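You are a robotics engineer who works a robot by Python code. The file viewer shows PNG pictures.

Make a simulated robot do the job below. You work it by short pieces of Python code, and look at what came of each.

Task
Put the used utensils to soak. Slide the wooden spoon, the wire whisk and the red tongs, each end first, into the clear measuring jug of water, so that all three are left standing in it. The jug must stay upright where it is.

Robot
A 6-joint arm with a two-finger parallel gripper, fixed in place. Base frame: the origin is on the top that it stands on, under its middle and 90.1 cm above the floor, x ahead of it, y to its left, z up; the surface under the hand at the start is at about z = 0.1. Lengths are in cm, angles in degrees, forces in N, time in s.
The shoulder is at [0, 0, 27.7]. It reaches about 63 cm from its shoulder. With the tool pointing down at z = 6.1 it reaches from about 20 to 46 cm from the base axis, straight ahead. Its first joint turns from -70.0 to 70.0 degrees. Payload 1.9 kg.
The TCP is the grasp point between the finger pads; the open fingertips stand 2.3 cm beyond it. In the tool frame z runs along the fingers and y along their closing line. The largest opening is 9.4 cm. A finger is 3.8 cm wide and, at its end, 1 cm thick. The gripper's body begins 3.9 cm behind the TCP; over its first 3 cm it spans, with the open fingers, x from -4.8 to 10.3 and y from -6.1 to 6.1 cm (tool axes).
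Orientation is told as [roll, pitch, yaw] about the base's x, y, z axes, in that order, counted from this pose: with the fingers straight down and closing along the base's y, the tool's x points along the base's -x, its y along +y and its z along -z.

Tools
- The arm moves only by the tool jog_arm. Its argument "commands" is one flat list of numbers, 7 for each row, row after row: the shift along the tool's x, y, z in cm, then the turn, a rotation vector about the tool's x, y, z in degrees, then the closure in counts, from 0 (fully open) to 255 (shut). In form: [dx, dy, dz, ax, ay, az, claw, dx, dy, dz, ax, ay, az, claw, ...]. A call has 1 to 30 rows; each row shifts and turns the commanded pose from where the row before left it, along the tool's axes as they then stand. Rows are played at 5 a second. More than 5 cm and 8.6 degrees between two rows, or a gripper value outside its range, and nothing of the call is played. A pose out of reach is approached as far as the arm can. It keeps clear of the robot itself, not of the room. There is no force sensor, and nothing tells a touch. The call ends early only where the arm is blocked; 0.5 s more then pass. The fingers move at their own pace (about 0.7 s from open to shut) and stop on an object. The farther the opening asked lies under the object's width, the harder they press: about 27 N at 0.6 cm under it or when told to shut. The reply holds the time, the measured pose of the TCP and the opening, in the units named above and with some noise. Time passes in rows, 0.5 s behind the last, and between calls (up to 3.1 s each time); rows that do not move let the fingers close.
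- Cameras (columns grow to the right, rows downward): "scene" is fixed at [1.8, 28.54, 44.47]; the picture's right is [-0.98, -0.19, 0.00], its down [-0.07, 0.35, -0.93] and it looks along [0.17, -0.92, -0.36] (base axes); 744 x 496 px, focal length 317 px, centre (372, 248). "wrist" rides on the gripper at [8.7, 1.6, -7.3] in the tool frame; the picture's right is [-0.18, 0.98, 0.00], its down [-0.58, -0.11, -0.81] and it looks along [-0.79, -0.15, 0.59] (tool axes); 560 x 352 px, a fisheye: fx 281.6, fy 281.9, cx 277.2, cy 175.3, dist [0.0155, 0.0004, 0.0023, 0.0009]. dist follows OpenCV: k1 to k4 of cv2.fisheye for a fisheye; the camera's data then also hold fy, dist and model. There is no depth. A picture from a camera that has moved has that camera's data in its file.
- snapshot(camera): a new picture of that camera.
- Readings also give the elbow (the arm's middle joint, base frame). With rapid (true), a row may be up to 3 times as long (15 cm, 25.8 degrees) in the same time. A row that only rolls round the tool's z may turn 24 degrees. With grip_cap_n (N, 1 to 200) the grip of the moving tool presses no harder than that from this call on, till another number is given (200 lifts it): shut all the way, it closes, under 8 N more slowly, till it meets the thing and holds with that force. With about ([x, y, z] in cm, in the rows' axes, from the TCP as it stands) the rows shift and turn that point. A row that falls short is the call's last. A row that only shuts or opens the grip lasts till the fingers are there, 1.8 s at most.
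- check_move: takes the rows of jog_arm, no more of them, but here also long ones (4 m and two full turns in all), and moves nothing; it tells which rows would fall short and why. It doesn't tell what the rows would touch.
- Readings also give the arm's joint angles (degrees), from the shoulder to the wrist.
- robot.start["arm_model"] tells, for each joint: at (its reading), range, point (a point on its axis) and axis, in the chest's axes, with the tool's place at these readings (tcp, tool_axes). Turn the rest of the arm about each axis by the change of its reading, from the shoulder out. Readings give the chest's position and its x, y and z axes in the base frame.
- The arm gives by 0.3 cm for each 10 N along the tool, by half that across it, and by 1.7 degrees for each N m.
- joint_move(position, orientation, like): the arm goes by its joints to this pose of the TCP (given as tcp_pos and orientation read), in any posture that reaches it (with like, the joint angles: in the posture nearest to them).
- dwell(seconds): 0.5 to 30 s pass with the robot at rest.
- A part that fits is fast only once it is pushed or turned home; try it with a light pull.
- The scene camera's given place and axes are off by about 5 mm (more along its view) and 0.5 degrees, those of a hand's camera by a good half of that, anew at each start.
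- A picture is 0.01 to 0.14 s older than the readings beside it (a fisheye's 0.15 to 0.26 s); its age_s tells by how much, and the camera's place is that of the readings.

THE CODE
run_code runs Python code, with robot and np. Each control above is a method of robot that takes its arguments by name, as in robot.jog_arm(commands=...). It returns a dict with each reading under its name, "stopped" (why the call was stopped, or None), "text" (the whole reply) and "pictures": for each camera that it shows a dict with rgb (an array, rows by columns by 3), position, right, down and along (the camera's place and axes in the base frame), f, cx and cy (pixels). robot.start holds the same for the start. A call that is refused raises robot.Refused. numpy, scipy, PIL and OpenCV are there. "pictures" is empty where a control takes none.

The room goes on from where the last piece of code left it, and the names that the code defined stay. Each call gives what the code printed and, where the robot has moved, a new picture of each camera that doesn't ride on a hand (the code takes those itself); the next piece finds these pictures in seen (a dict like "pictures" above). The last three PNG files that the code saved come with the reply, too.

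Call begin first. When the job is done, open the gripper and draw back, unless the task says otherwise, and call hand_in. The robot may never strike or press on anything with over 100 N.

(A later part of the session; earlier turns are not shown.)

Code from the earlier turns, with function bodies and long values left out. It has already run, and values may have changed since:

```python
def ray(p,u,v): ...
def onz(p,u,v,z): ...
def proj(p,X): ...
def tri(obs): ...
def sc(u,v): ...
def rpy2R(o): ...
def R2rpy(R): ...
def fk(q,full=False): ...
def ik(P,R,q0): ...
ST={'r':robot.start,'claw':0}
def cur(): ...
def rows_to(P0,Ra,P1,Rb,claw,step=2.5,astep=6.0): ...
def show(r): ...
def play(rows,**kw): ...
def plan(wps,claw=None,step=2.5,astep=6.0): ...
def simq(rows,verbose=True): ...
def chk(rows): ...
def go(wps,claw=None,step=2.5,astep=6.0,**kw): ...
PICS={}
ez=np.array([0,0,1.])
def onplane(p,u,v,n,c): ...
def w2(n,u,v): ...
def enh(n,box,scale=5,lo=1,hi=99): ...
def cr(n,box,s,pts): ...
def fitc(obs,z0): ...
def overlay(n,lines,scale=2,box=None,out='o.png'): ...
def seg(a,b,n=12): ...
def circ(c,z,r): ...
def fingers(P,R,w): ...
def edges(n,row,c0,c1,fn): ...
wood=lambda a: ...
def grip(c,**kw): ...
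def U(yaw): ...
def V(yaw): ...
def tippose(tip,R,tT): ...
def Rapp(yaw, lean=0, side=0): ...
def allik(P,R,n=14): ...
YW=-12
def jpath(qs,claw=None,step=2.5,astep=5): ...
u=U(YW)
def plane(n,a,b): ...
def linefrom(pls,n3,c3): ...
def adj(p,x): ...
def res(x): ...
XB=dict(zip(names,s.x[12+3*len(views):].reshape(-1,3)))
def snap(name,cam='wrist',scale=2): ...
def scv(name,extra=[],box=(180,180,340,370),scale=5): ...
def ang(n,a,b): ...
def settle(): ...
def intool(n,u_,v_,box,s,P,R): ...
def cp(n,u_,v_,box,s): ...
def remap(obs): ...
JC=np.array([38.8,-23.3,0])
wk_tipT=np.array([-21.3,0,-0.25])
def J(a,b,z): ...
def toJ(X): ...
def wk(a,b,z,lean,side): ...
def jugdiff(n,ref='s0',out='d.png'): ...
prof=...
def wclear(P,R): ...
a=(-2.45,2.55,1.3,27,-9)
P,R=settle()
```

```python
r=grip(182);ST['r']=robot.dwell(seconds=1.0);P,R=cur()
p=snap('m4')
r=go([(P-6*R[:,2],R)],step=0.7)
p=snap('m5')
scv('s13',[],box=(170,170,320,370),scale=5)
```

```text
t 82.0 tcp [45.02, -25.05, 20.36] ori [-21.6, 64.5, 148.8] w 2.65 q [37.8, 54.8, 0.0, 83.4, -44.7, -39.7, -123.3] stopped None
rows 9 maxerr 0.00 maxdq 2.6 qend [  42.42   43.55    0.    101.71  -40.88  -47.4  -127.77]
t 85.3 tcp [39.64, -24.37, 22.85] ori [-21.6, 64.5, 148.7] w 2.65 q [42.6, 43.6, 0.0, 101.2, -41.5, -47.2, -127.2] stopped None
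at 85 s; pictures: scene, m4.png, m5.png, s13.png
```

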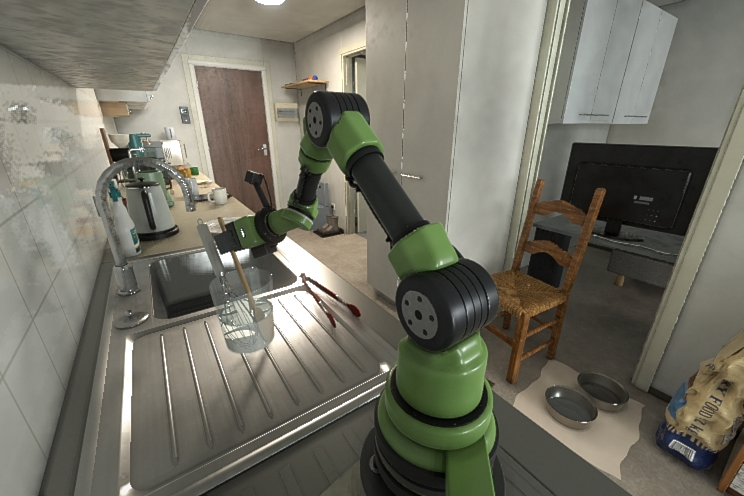

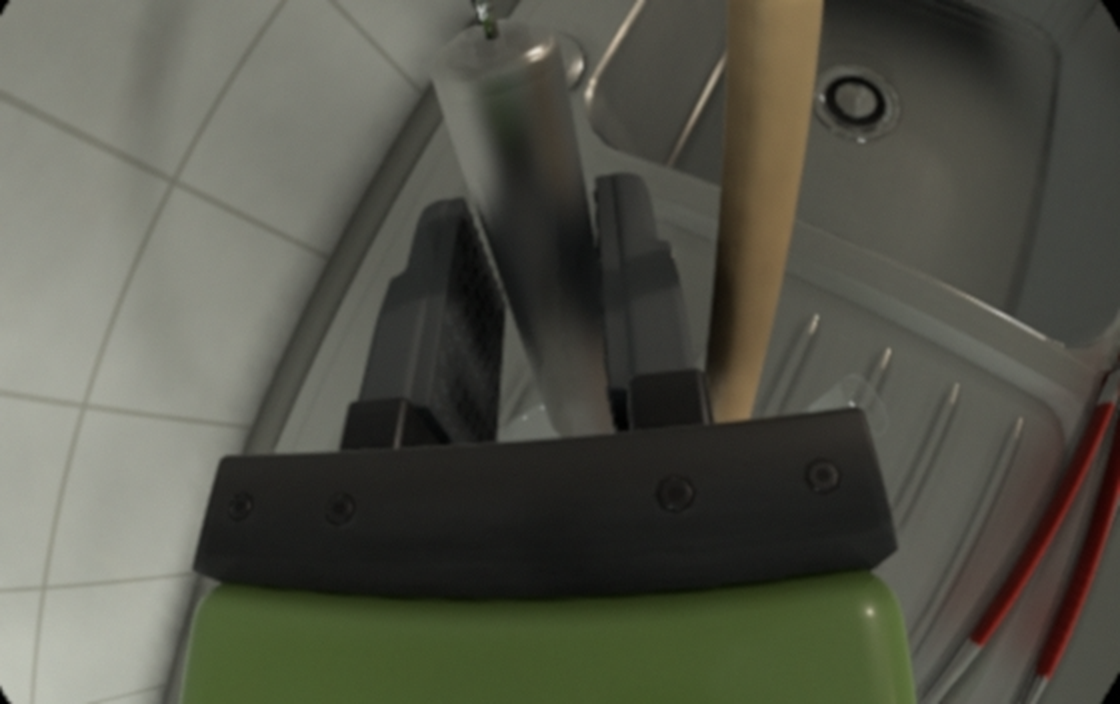

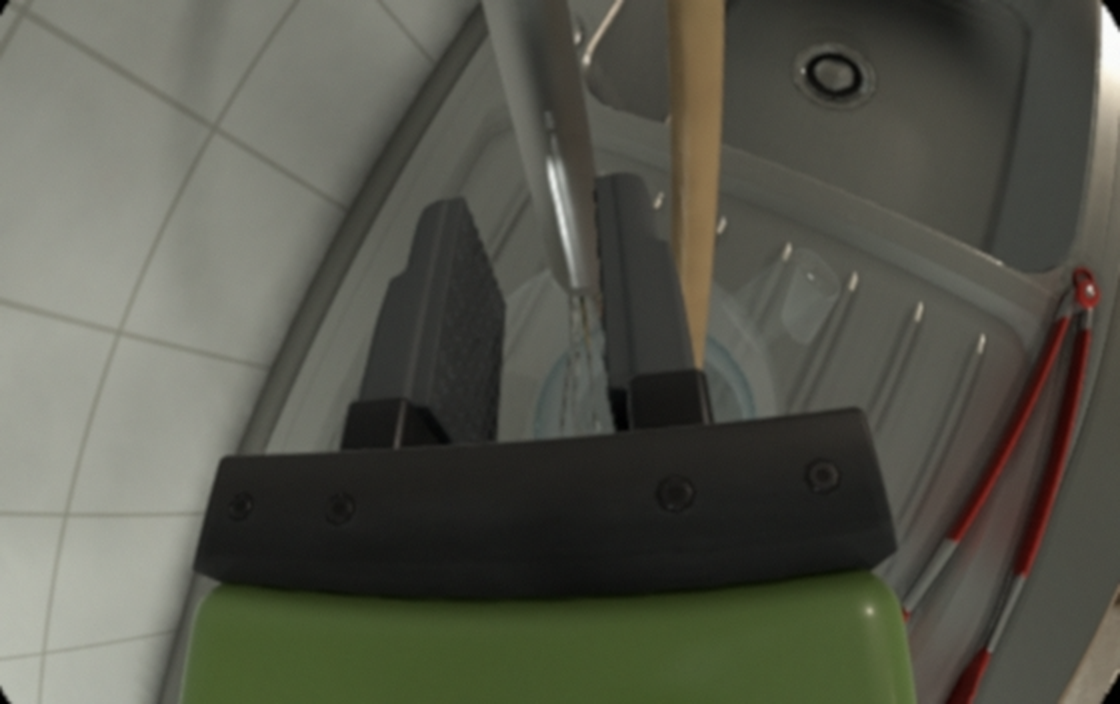

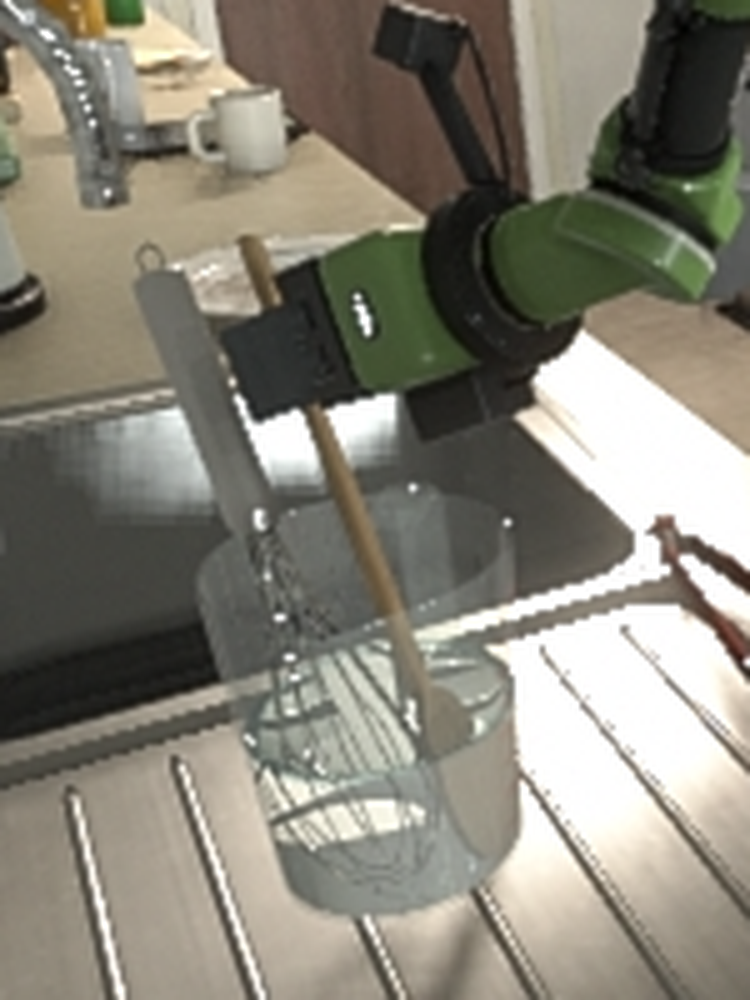

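```python
P,R=cur()
r=go([(P-4*R[:,2]+[0,0,1],R)],step=1.2)
r=go([(JC-6*u+[0,0,29],Rapp(YW,12))],claw=0);settle()
p=snap('j2')
enh('j2',(210,90,390,230),7,3,97).save('a.png')
```

```text
rows 4 maxerr 0.00 maxdq 2.7 qend [  46.34   34.85    0.    110.64  -44.64  -49.73 -125.49]
t 86.6 tcp [35.94, -23.85, 25.38] ori [-21.6, 64.5, 148.7] w 2.65 q [46.5, 35.0, 0.0, 110.7, -44.5, -49.9, -125.6] stopped None
rows 3 maxerr 0.00 maxdq 7.9 qend [  47.71   27.24    0.    126.13  -24.43  -67.11 -143.52]
t 87.8 tcp [32.88, -22.12, 29.01] ori [0.3, 77.8, 168.0] w 9.39 q [47.7, 27.0, 0.0, 126.1, -24.6, -66.3, -143.6] stopped None
at 88 s; pictures: scene, j2.png, a.png
```

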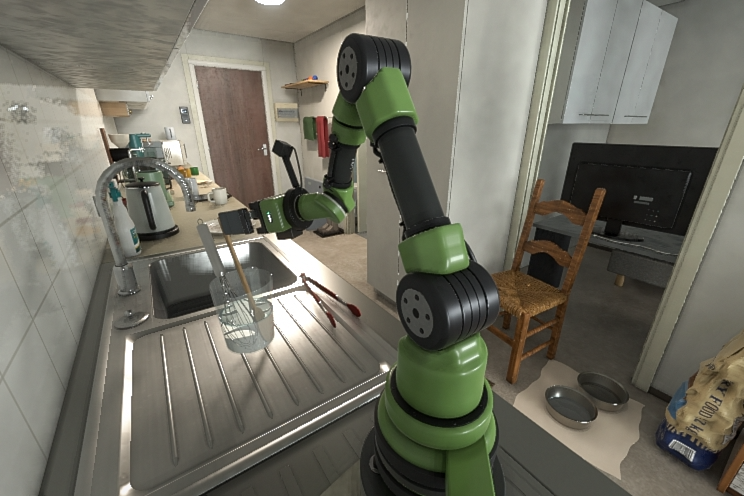

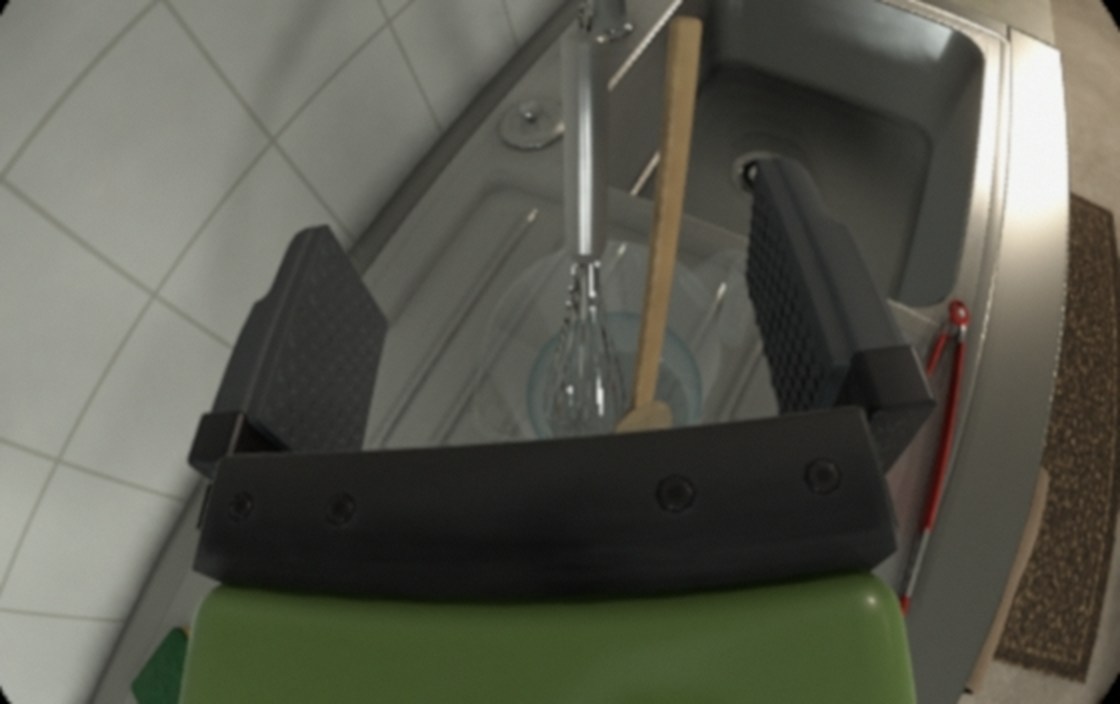

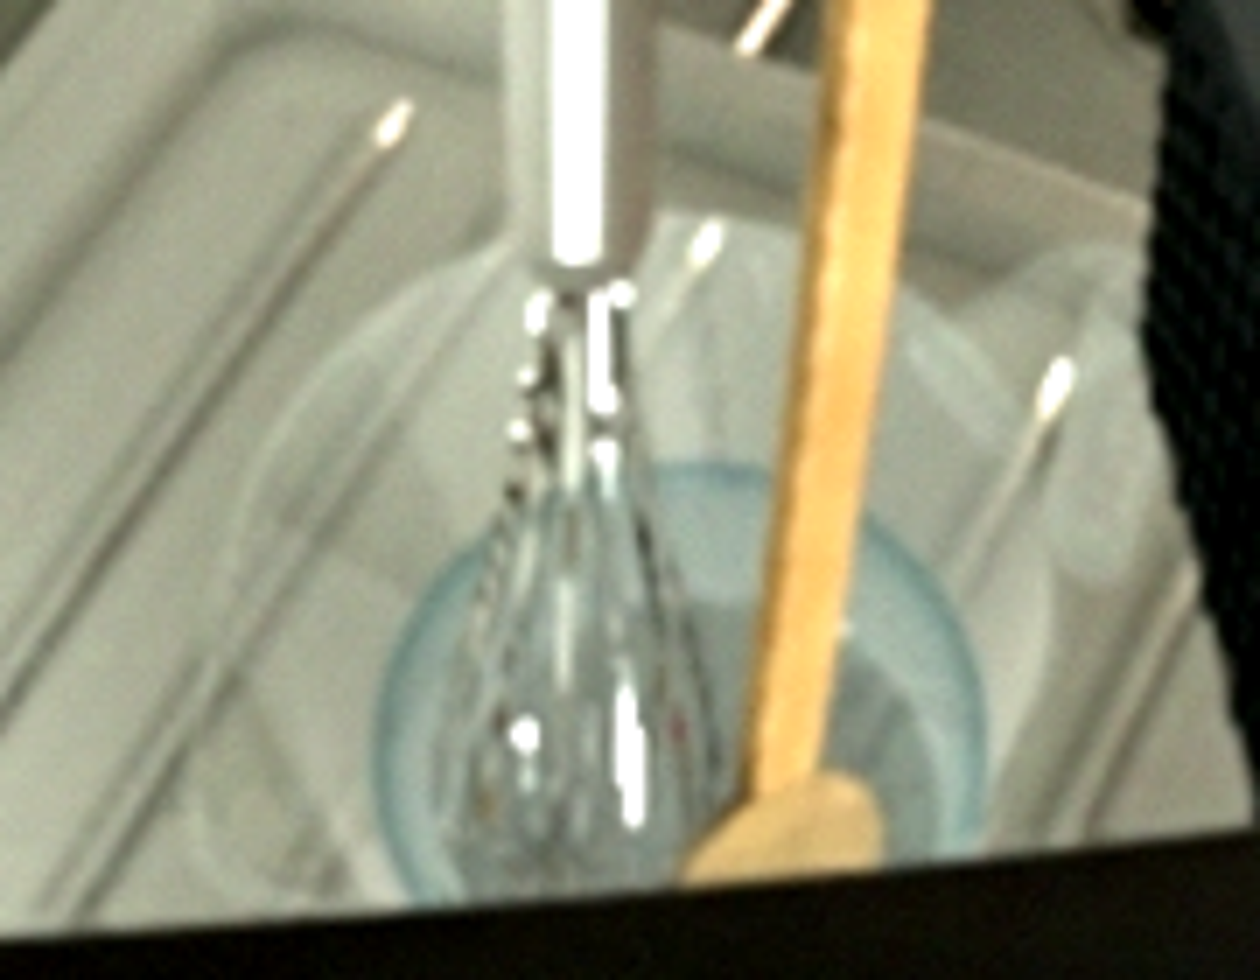

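```python
r=go([(JC-4.5*u+[0,0,31],Rapp(YW,25))]);settle()
p=snap('j3')
enh('j3',(210,50,390,210),6,3,97).save('a.png')
scv('s14',[],box=(170,200,320,370),scale=6)
```

```text
rows 3 maxerr 0.00 maxdq 11.7 qend [  44.42   21.13    0.    114.56  -52.63  -38.52 -126.94]
t 89.5 tcp [34.47, -22.4, 31.18] ori [0.1, 65.3, 168.1] w 9.39 q [44.3, 21.2, 0.0, 114.7, -51.9, -38.8, -127.5] stopped None
at 90 s; pictures: scene, j3.png, a.png, s14.png
```

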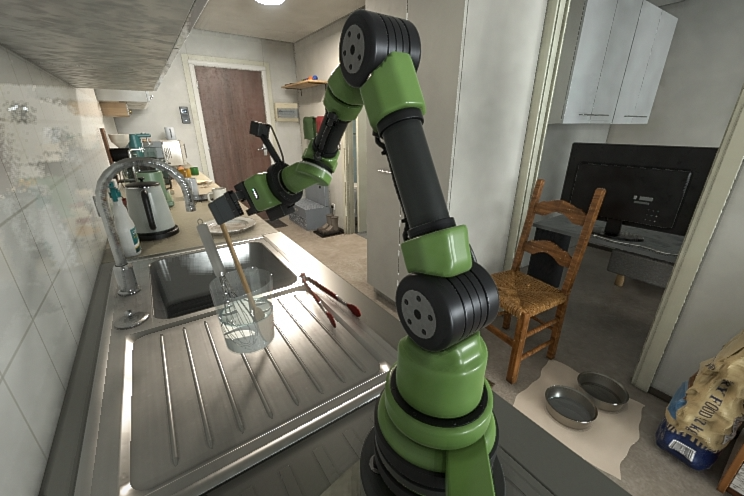

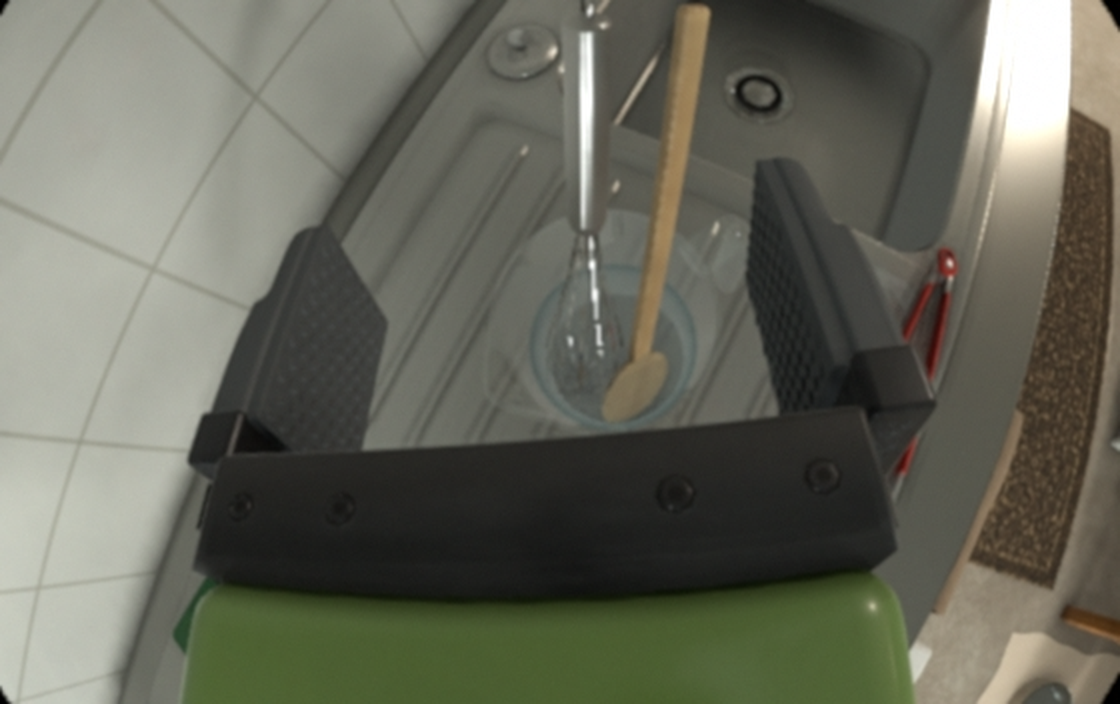

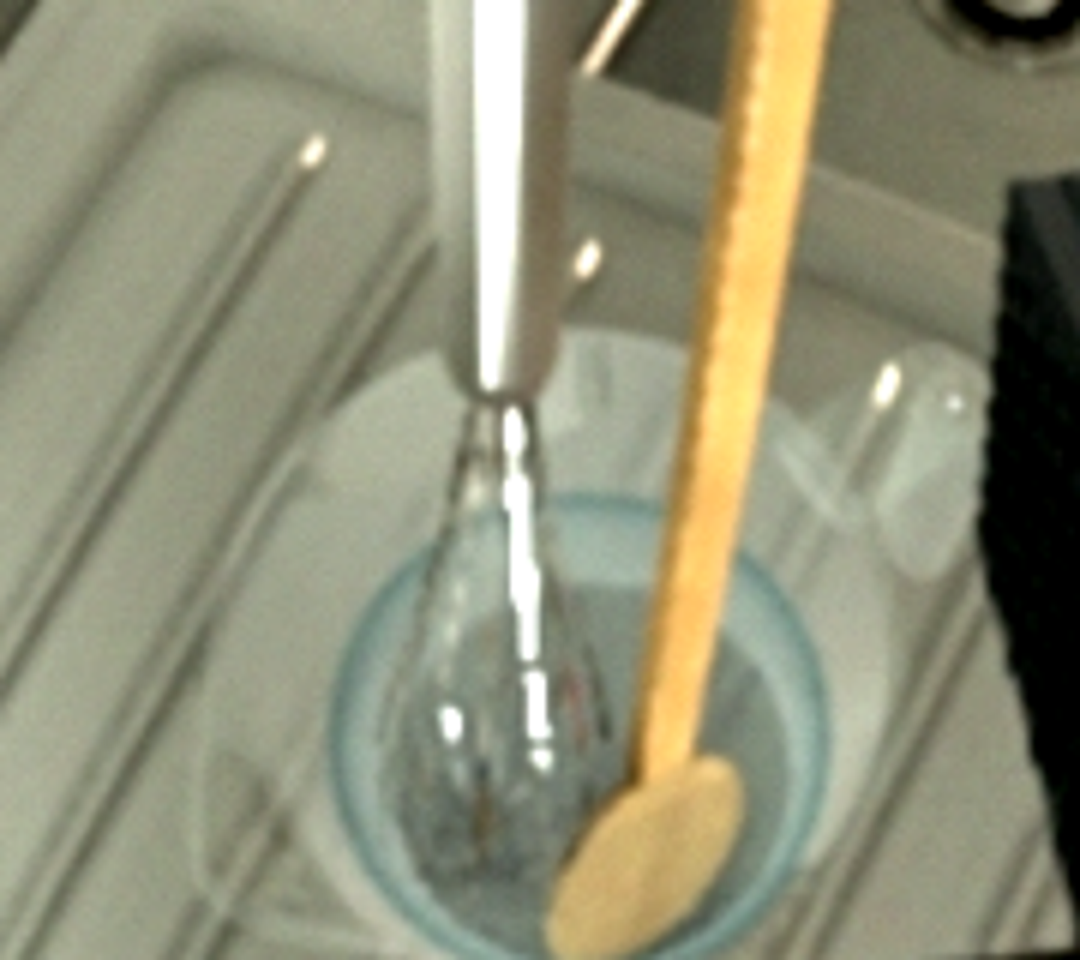

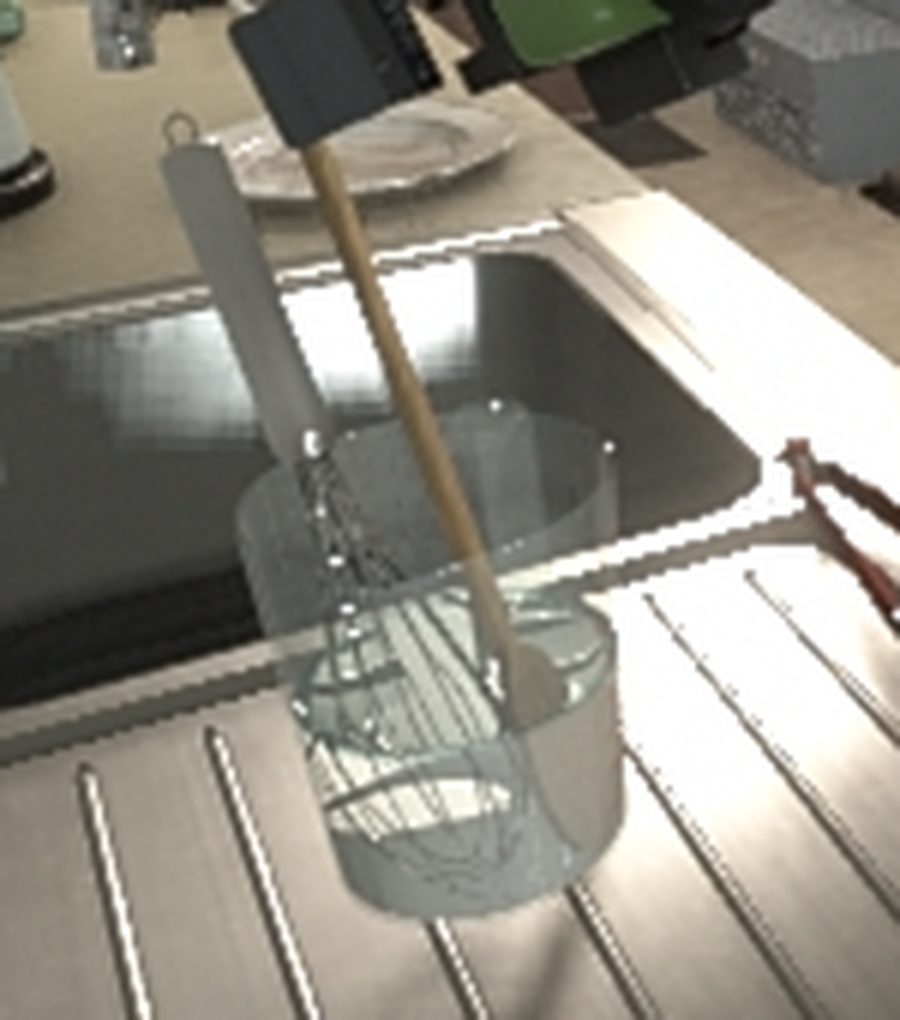

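```python
B14=((170,200),6)
def T(obs): X,e=tri(obs);return toJ(X),e
print('spoon end',T([w2('j2',686,20),w2('j3',693,10),(PICS['s13'],170+250/5,170+238/5)]))
print('whisk end',T([w2('j2',585,32),w2('j3',585,25),cp('s14',190,150,*B14)]))
print('whisk neck',T([w2('j2',587,260),w2('j3',588,232),cp('s14',310,460,*B14)]))
print('spoon neck',T([w2('j2',643,405),w2('j3',643,355),cp('s14',503,660,*B14)]))
def planeg(a,b):
    o,d1=ray(*a);_,d2=ray(*b);nn=np.cross(d1,d2);nn/=np.linalg.norm(nn);return nn,nn@o
sp=[plane('j2',(686,20),(645,395)),plane('j3',(693,10),(645,340)),planeg(cp('s14',316,150,*B14),cp('s14',495,630,*B14))]
wp=[plane('j2',(585,32),(587,400)),plane('j3',(585,25),(586,350)),planeg(cp('s14',190,150,*B14),cp('s14',425,760,*B14))]
for z in(1,4,7.5,11,14.7,20,25): print(z,'spoon',toJ(linefrom(sp,ez,z)),'whisk',toJ(linefrom(wp,ez,z)))
overlay('j3',[(circ(JC,14.7,5.97),'yellow'),(circ(JC,7,5.3),'cyan'),(circ(JC,0.8,4.9),'red')],6,(210,50,390,230),'b.png')
```

```text
spoon end (array([ 9.11, -5.69, 25.53]), [0.02, 0.03, 0.03])
whisk end (array([ 9.61, -1.34, 25.07]), [0.09, 0.17, 0.12])
whisk neck (array([ 4.59,  0.26, 14.94]), [0.08, 0.12, 0.15])
spoon neck (array([-0.82, -1.83,  7.08]), [0.21, 0.2, 0.21])
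1 spoon [-3.74 -0.74  1.  ] whisk [-1.99  2.48  1.  ]
4 spoon [-2.14 -1.35  4.  ] whisk [-0.52  1.99  4.  ]
7.5 spoon [-0.28 -2.07  7.5 ] whisk [1.21 1.43 7.5 ]
11 spoon [ 1.59 -2.78 11.  ] whisk [ 2.93  0.86 11.  ]
14.7 spoon [ 3.56 -3.54 14.7 ] whisk [ 4.75  0.27 14.7 ]
20 spoon [ 6.38 -4.62 20.  ] whisk [ 7.36 -0.59 20.  ]
25 spoon [ 9.05 -5.64 25.  ] whisk [ 9.82 -1.4  25.  ]
at 90 s; pictures: b.png
```

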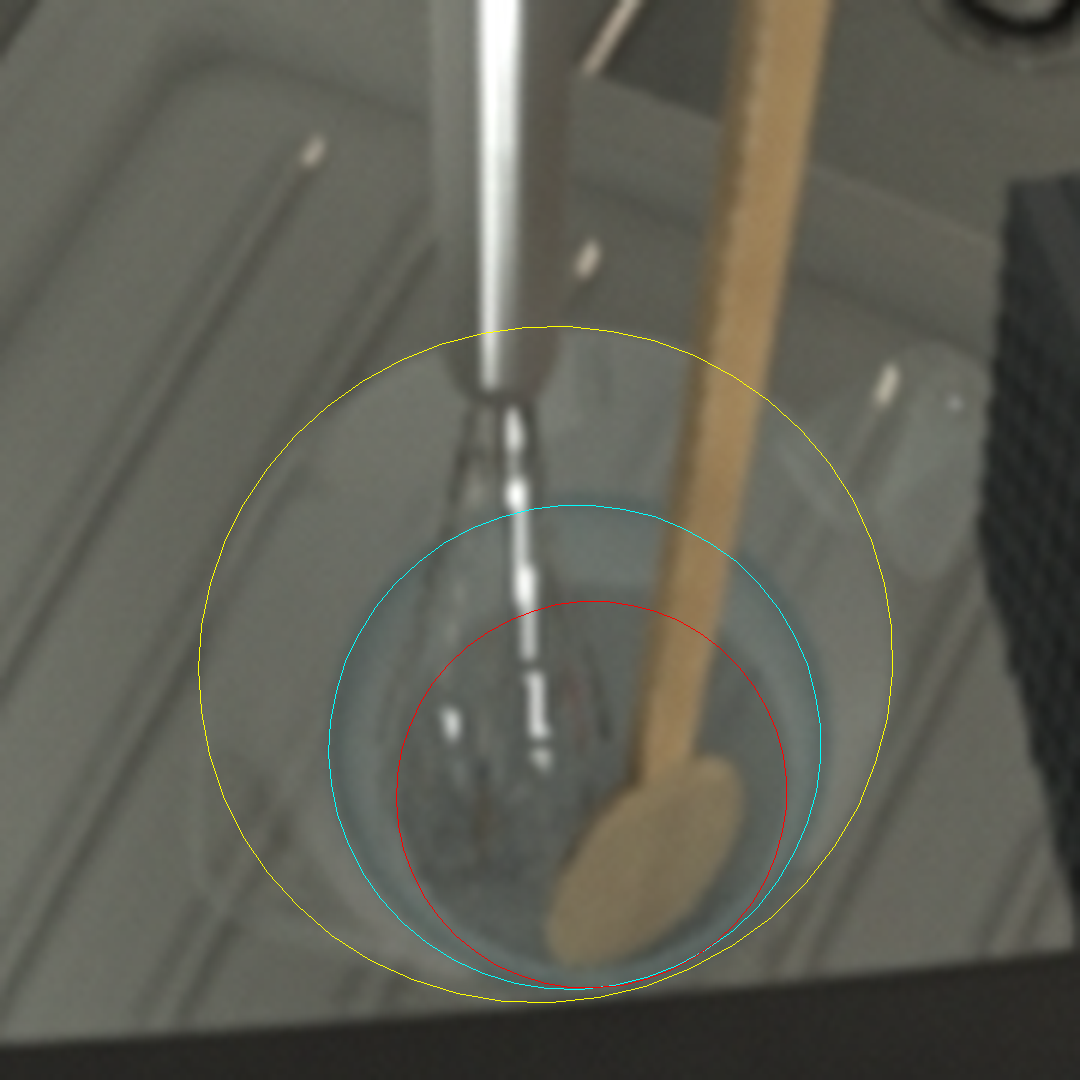

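```python
tg_tip=(XB['tipA']+XB['tipB'])/2;tg_ring=XB['ring']
d=tg_ring-tg_tip;d[2]=0;Lt=np.linalg.norm(d);d/=Lt;ywt=np.degrees(np.arctan2(d[1],d[0]));print(Lt,ywt)
q0=np.array(ST['r']['joint angles'])
for s_,tau in [(11,12),(11.5,15),(12,18),(13,20),(13,22)]:
    G=tg_tip+s_*d;print(s_,tau,G,ik(np.array([G[0],G[1],3.2]),rpy2R((0,-tau,ywt)),[56,80,0,30,-15,60,-25]))
G=tg_tip+11.5*d;Rg=rpy2R((0,-17,ywt))
Ppre=np.array([G[0],G[1],3.2])-10*Rg[:,2]
qg,e=ik(Ppre,Rg,[56,50,0,50,-15,60,-25]);print(qg,e)
rows,poses=jpath([q0,np.array([56,10,0,120,-25,-20,-115.]),np.array([57,15,0,105,-12,30,-70.]),qg],claw=50,step=3,astep=7)
for q,P,R in poses[::2]: print(q,P,'cam',P+R@np.array([10,1.6,-7.3]))
print(len(rows));chk(rows)
```

```text
26.03143535639152 -44.42362329623844
11 12 [ 26.74 -40.09   1.79] (array([ 57.22,  85.92,   0.  ,  32.73, -12.06,  58.05, -30.27]), 1.8830715637900932e-12)
11.5 15 [ 27.1  -40.44   1.79] (array([ 57.32,  84.56,   0.  ,  36.59,  -8.87,  51.63, -29.46]), 4.7370550319344987e-11)
12 18 [ 27.46 -40.79   1.79] (array([ 57.42,  83.59,   0.  ,  39.69,  -5.62,  45.72, -29.15]), 3.9460048773397736e-14)
13 20 [ 28.17 -41.49   1.79] (array([ 57.29,  86.11,   0.  ,  34.22,  -5.49,  46.91, -29.51]), 8.945481682192709e-14)
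13 22 [ 28.17 -41.49   1.79] (array([ 57.45,  84.05,   0.  ,  39.82,  -2.  ,  40.56, -29.53]), 4.531485969394868e-13)
[ 58.4   59.12   0.    67.42  -4.47  43.14 -29.93] 6.208077834444893e-11
[  45.79   19.86    0.    115.34  -48.58  -36.63 -126.09] [ 33.44 -23.76  31.62] cam [ 30.29 -25.14  43.62]
[  48.58   17.17    0.    116.61  -42.15  -32.1  -123.06] [ 31.16 -26.3   32.68] cam [ 26.99 -28.24  44.29]
[  51.36   14.48    0.    117.88  -35.72  -27.56 -120.04] [ 28.55 -28.41  33.54] cam [ 23.18 -30.7   44.57]
[  54.2    11.74    0.    119.18  -29.15  -22.93 -116.95] [ 25.68 -30.08  34.21] cam [ 18.96 -32.44  44.46]
[  56.   10.    0.  120.  -25.  -20. -115.] [ 23.82 -30.88  34.52] cam [ 16.22 -33.1   44.18]
[  56.16   10.8     0.    117.6   -22.92  -12.   -107.8 ] [ 22.89 -31.78  33.78] cam [ 14.16 -34.23  42.37]
[  56.32   11.6     0.    115.2   -20.84   -4.   -100.6 ] [ 22.01 -32.36  33.01] cam [ 12.2  -34.57  40.41]
[ 56.48  12.4    0.   112.8  -18.76   4.   -93.4 ] [ 21.23 -32.61  32.25] cam [ 10.49 -34.15  38.42]
[ 56.64  13.2    0.   110.4  -16.68  12.   -86.2 ] [ 20.59 -32.56  31.51] cam [  9.17 -33.03  36.53]
[ 56.8  14.    0.  108.  -14.6  20.  -79. ] [ 20.11 -32.22  30.83] cam [  8.33 -31.32  34.87]
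[ 56.96  14.8    0.   105.6  -12.52  28.   -71.8 ] [ 19.81 -31.63  30.24] cam [  8.03 -29.16  33.56]
[ 57.18  20.51   0.   100.3  -11.06  31.64 -64.99] [ 20.68 -32.78  28.51] cam [  9.15 -29.    31.46]
[ 57.53  31.54   0.    90.91  -9.18  34.93 -54.98] [ 22.33 -35.13  24.74] cam [ 11.53 -29.52  27.51]
[ 57.88  42.57   0.    81.51  -7.3   38.21 -44.96] [ 23.68 -36.94  20.32] cam [ 14.03 -29.61  23.33]
[ 58.23  53.6    0.    72.11  -5.41  41.5  -34.94] [ 24.67 -38.09  15.38] cam [ 16.55 -29.33  19.01]
30
would fall short: row 15 (row 15: the arm can't take that pose from this posture; short by 0.5 cm and 7.0 degrees; another posture of the arm reaches the last pose)
at 90 s; pictures: scene
```

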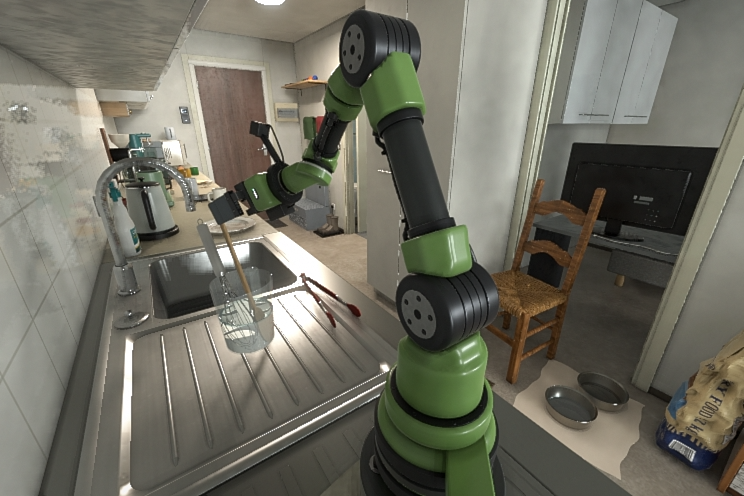

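```python
qv=np.array([59,22,0,108,-10,30,-105.])
rows,poses=jpath([q0,np.array([58,14,0,118,-12,0,-110.]),qv],claw=50,step=3,astep=6)
for q,P,R in poses[::3]: print(q,P)
c=robot.check_move(commands=[float(x) for row in rows for x in row]);print(len(rows),c['text'])
if 'every row' in c['text']:
    ST['claw']=50;r=play(rows);settle()
    rows,poses=jpath([np.array(ST['r']['joint angles']),qg],step=3,astep=7)
    c=robot.check_move(commands=[float(x) for row in rows for x in row]);print(len(rows),c['text'])
    if 'every row' in c['text']:
        r=play(rows);P,R=settle();p=snap('t1')
        overlay('t1',fingers(P,R,r['width'])+[(np.array([X]),'yellow') for X in XB.values()],out='t1.png')
```

```text
[  45.28   20.73    0.    114.91  -49.21  -36.37 -126.46] [ 33.76 -23.57  31.12]
[  47.94   19.33    0.    115.56  -41.45  -28.79 -123.02] [ 31.3  -26.82  31.21]
[  50.59   17.92    0.    116.2   -33.69  -21.2  -119.59] [ 28.38 -29.34  30.99]
[  53.24   16.52    0.    116.84  -25.93  -13.61 -116.16] [ 25.25 -31.02  30.49]
[  55.89   15.12    0.    117.49  -18.17   -6.03 -112.73] [ 22.19 -31.85  29.8 ]
[  58.   14.    0.  118.  -12.    0. -110.] [ 19.96 -31.94  29.18]
[  58.55   18.44    0.    112.45  -10.89   16.65 -107.22] [ 18.82 -31.71  26.23]
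[  59.   22.    0.  108.  -10.   30. -105.] [ 18.18 -30.83  24.27]
22 every row is in reach
t 95.1 tcp [18.21, -30.64, 24.11] ori [-23.5, 4.9, 39.2] w 7.59 q [58.8, 22.1, 0.0, 108.4, -10.4, 29.6, -104.1] stopped None
12 every row is in reach
t 98.6 tcp [24.91, -38.45, 12.76] ori [0.0, -17.1, -44.5] w 7.59 q [58.6, 59.2, 0.0, 67.2, -4.4, 43.3, -30.1] stopped None
at 99 s; pictures: scene, t1.png
```

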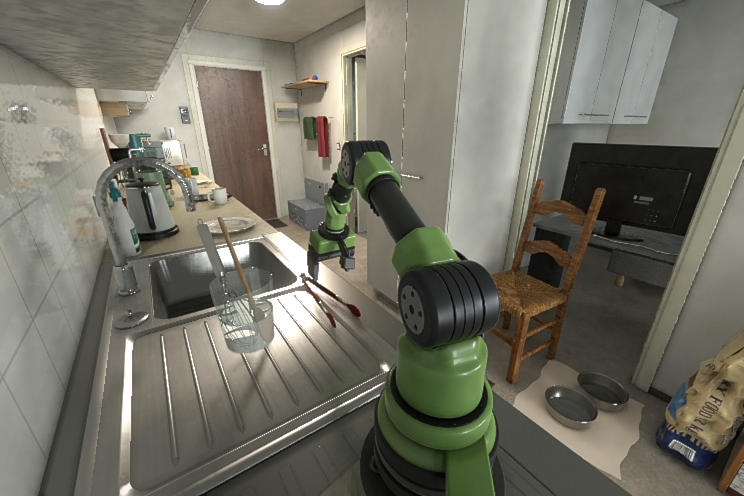

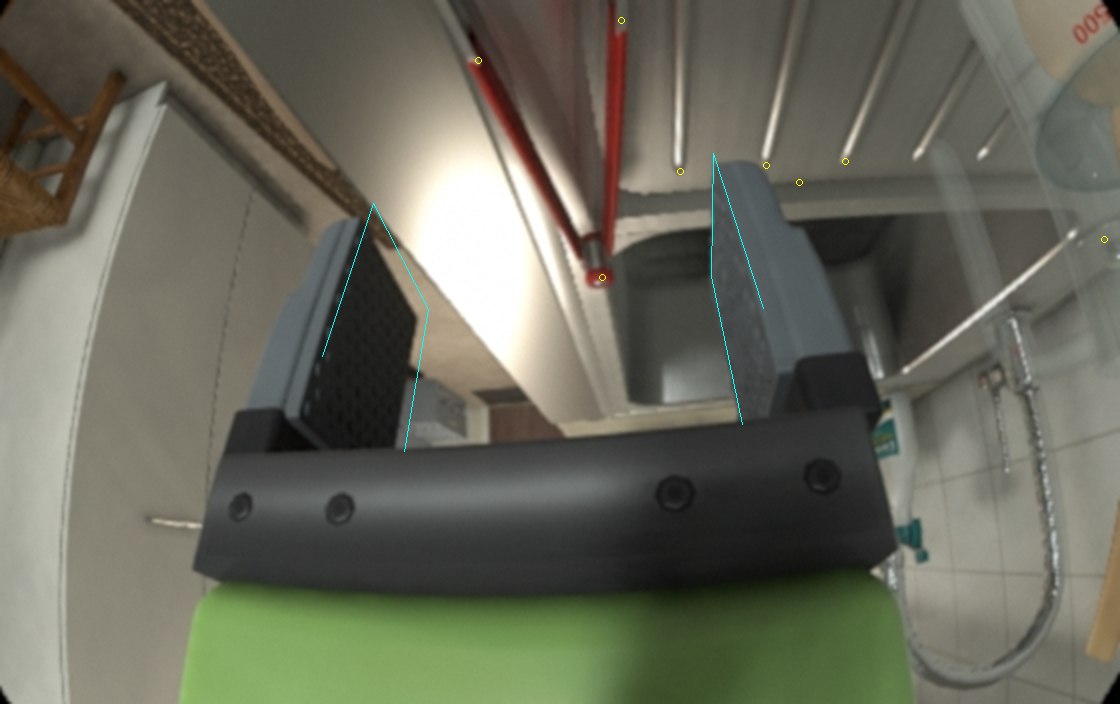

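```python
Pg=np.array([G[0],G[1],3.8])+0.3*d
r=go([(Pg-3*Rg[:,2],Rg)],step=1.3,claw=70);settle()
p=snap('t2')
r=go([(Pg,Rg)],step=0.6);P,R=settle();print(P,Pg)
p=snap('t3')
scv('s15',[],box=(270,230,390,340),scale=8)
```

```text
rows 6 maxerr 0.00 maxdq 3.5 qend [ 57.66  74.15   0.    51.27  -5.31  44.36 -29.08]
t 100.9 tcp [26.67, -39.93, 6.55] ori [0.0, -17.0, -44.3] w 6.8 q [57.7, 74.3, 0.0, 51.1, -5.3, 44.4, -29.2] stopped None
rows 5 maxerr 0.00 maxdq 2.8 qend [ 57.4   82.47   0.    40.24  -6.67  47.52 -29.19]
t 102.9 tcp [27.25, -40.76, 3.75] ori [0.0, -16.9, -44.4] w 6.8 q [57.4, 83.0, 0.0, 38.9, -7.1, 48.5, -29.4] stopped None
[ 27.26 -40.76   3.75] [ 27.32 -40.65   3.8 ]
at 103 s; pictures: scene, t2.png, t3.png, s15.png
```

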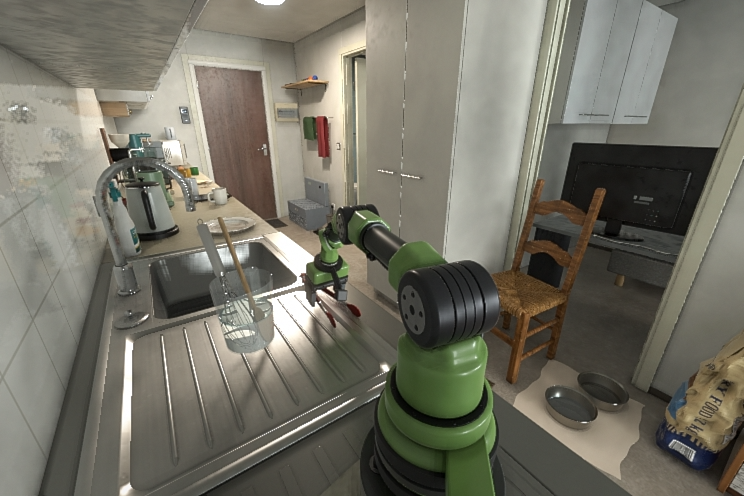

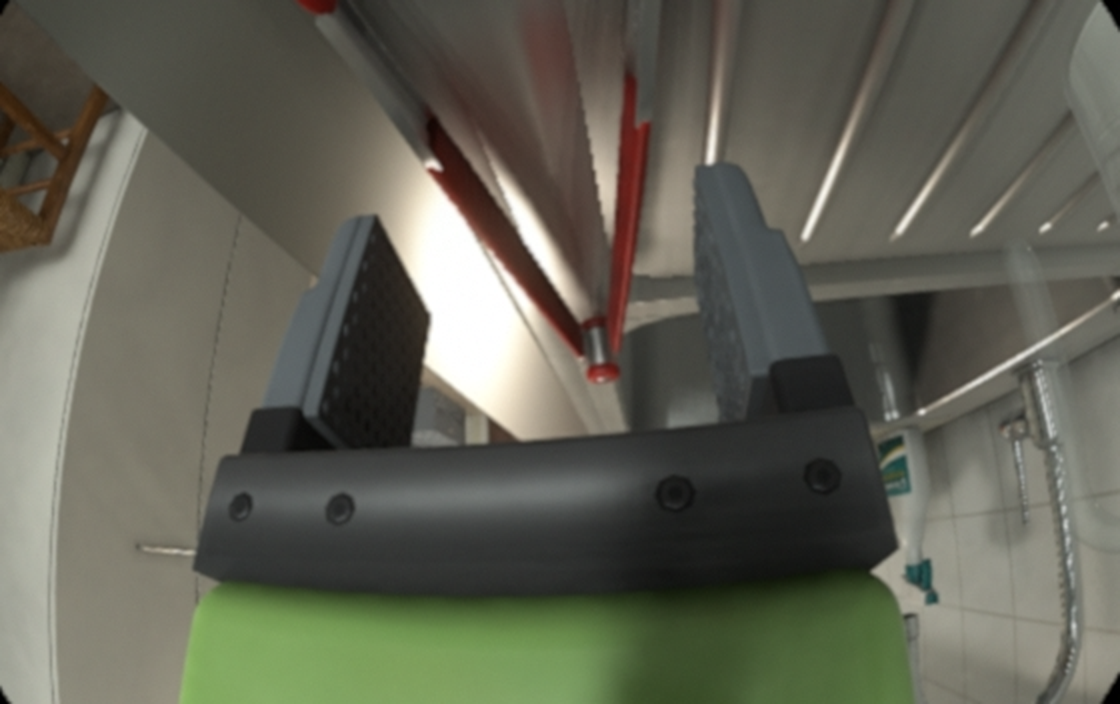

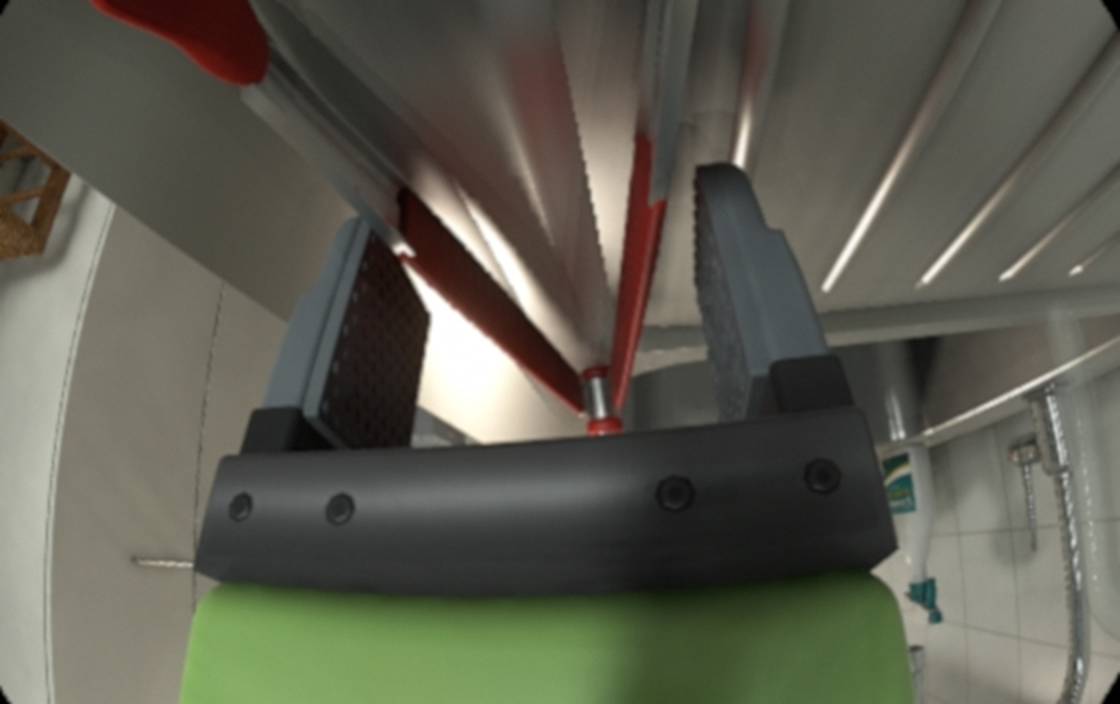

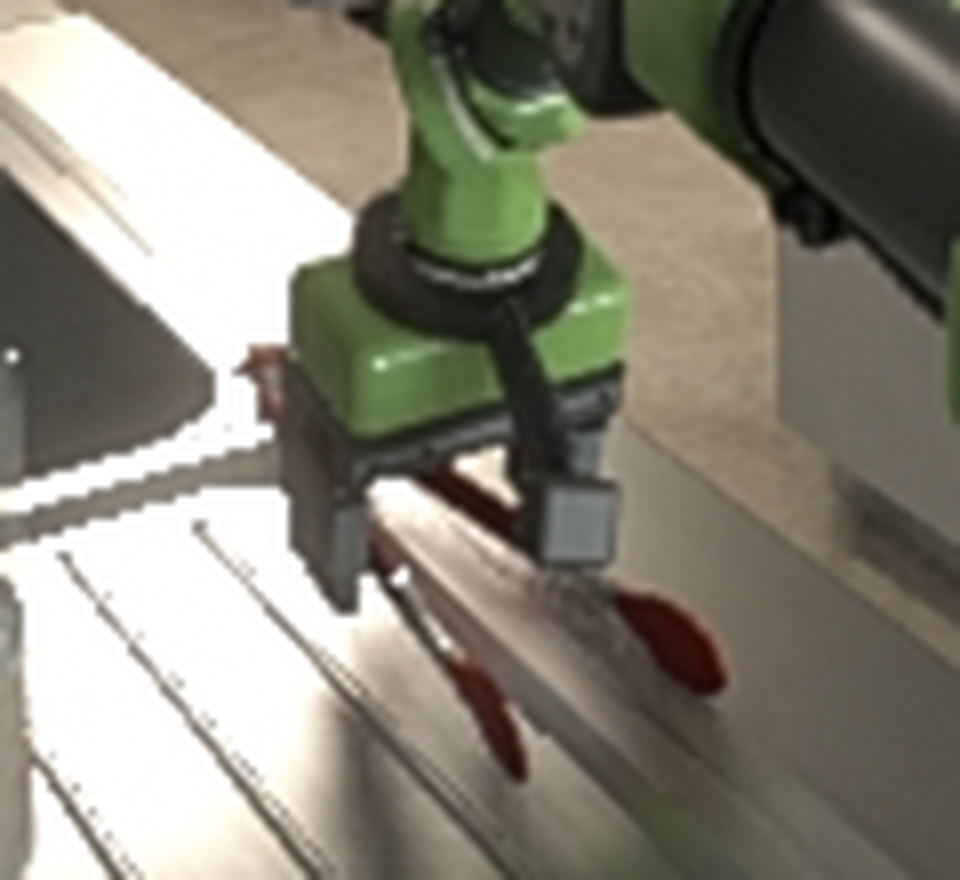

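```python
r=play([[0,0,0,0,0,0,c] for c in range(85,256,17)]);r=grip(255);Pg_t,Rg_t=settle();show(ST['r'])
p=snap('t4')
r=go([(Pg_t+[0,0,3],Rg_t)],step=0.6);P,R=settle()
p=snap('t5')
scv('s16',[],box=(270,230,390,340),scale=8)
```

```text
t 106.3 tcp [27.39, -40.89, 3.84] ori [0.1, -16.6, -44.2] w 1.1 q [57.5, 83.5, 0.0, 37.5, -7.5, 50.1, -30.0] stopped None
t 106.6 tcp [27.39, -40.89, 3.84] ori [0.1, -16.6, -44.3] w 1.1 q [57.5, 83.5, 0.0, 37.5, -7.5, 50.1, -30.0] stopped None
t 107.1 tcp [27.39, -40.89, 3.84] ori [0.1, -16.6, -44.3] w 1.1 q [57.5, 83.5, 0.0, 37.5, -7.5, 50.1, -29.9] stopped None
rows 5 maxerr 0.00 maxdq 1.2 qend [ 57.5   78.14   0.    41.1   -8.29  52.12 -30.28]
t 108.7 tcp [27.35, -40.92, 6.84] ori [0.1, -16.6, -44.3] w 1.1 q [57.5, 77.7, 0.0, 41.9, -8.2, 51.6, -30.1] stopped None
at 109 s; pictures: scene, t4.png, t5.png, s16.png
```

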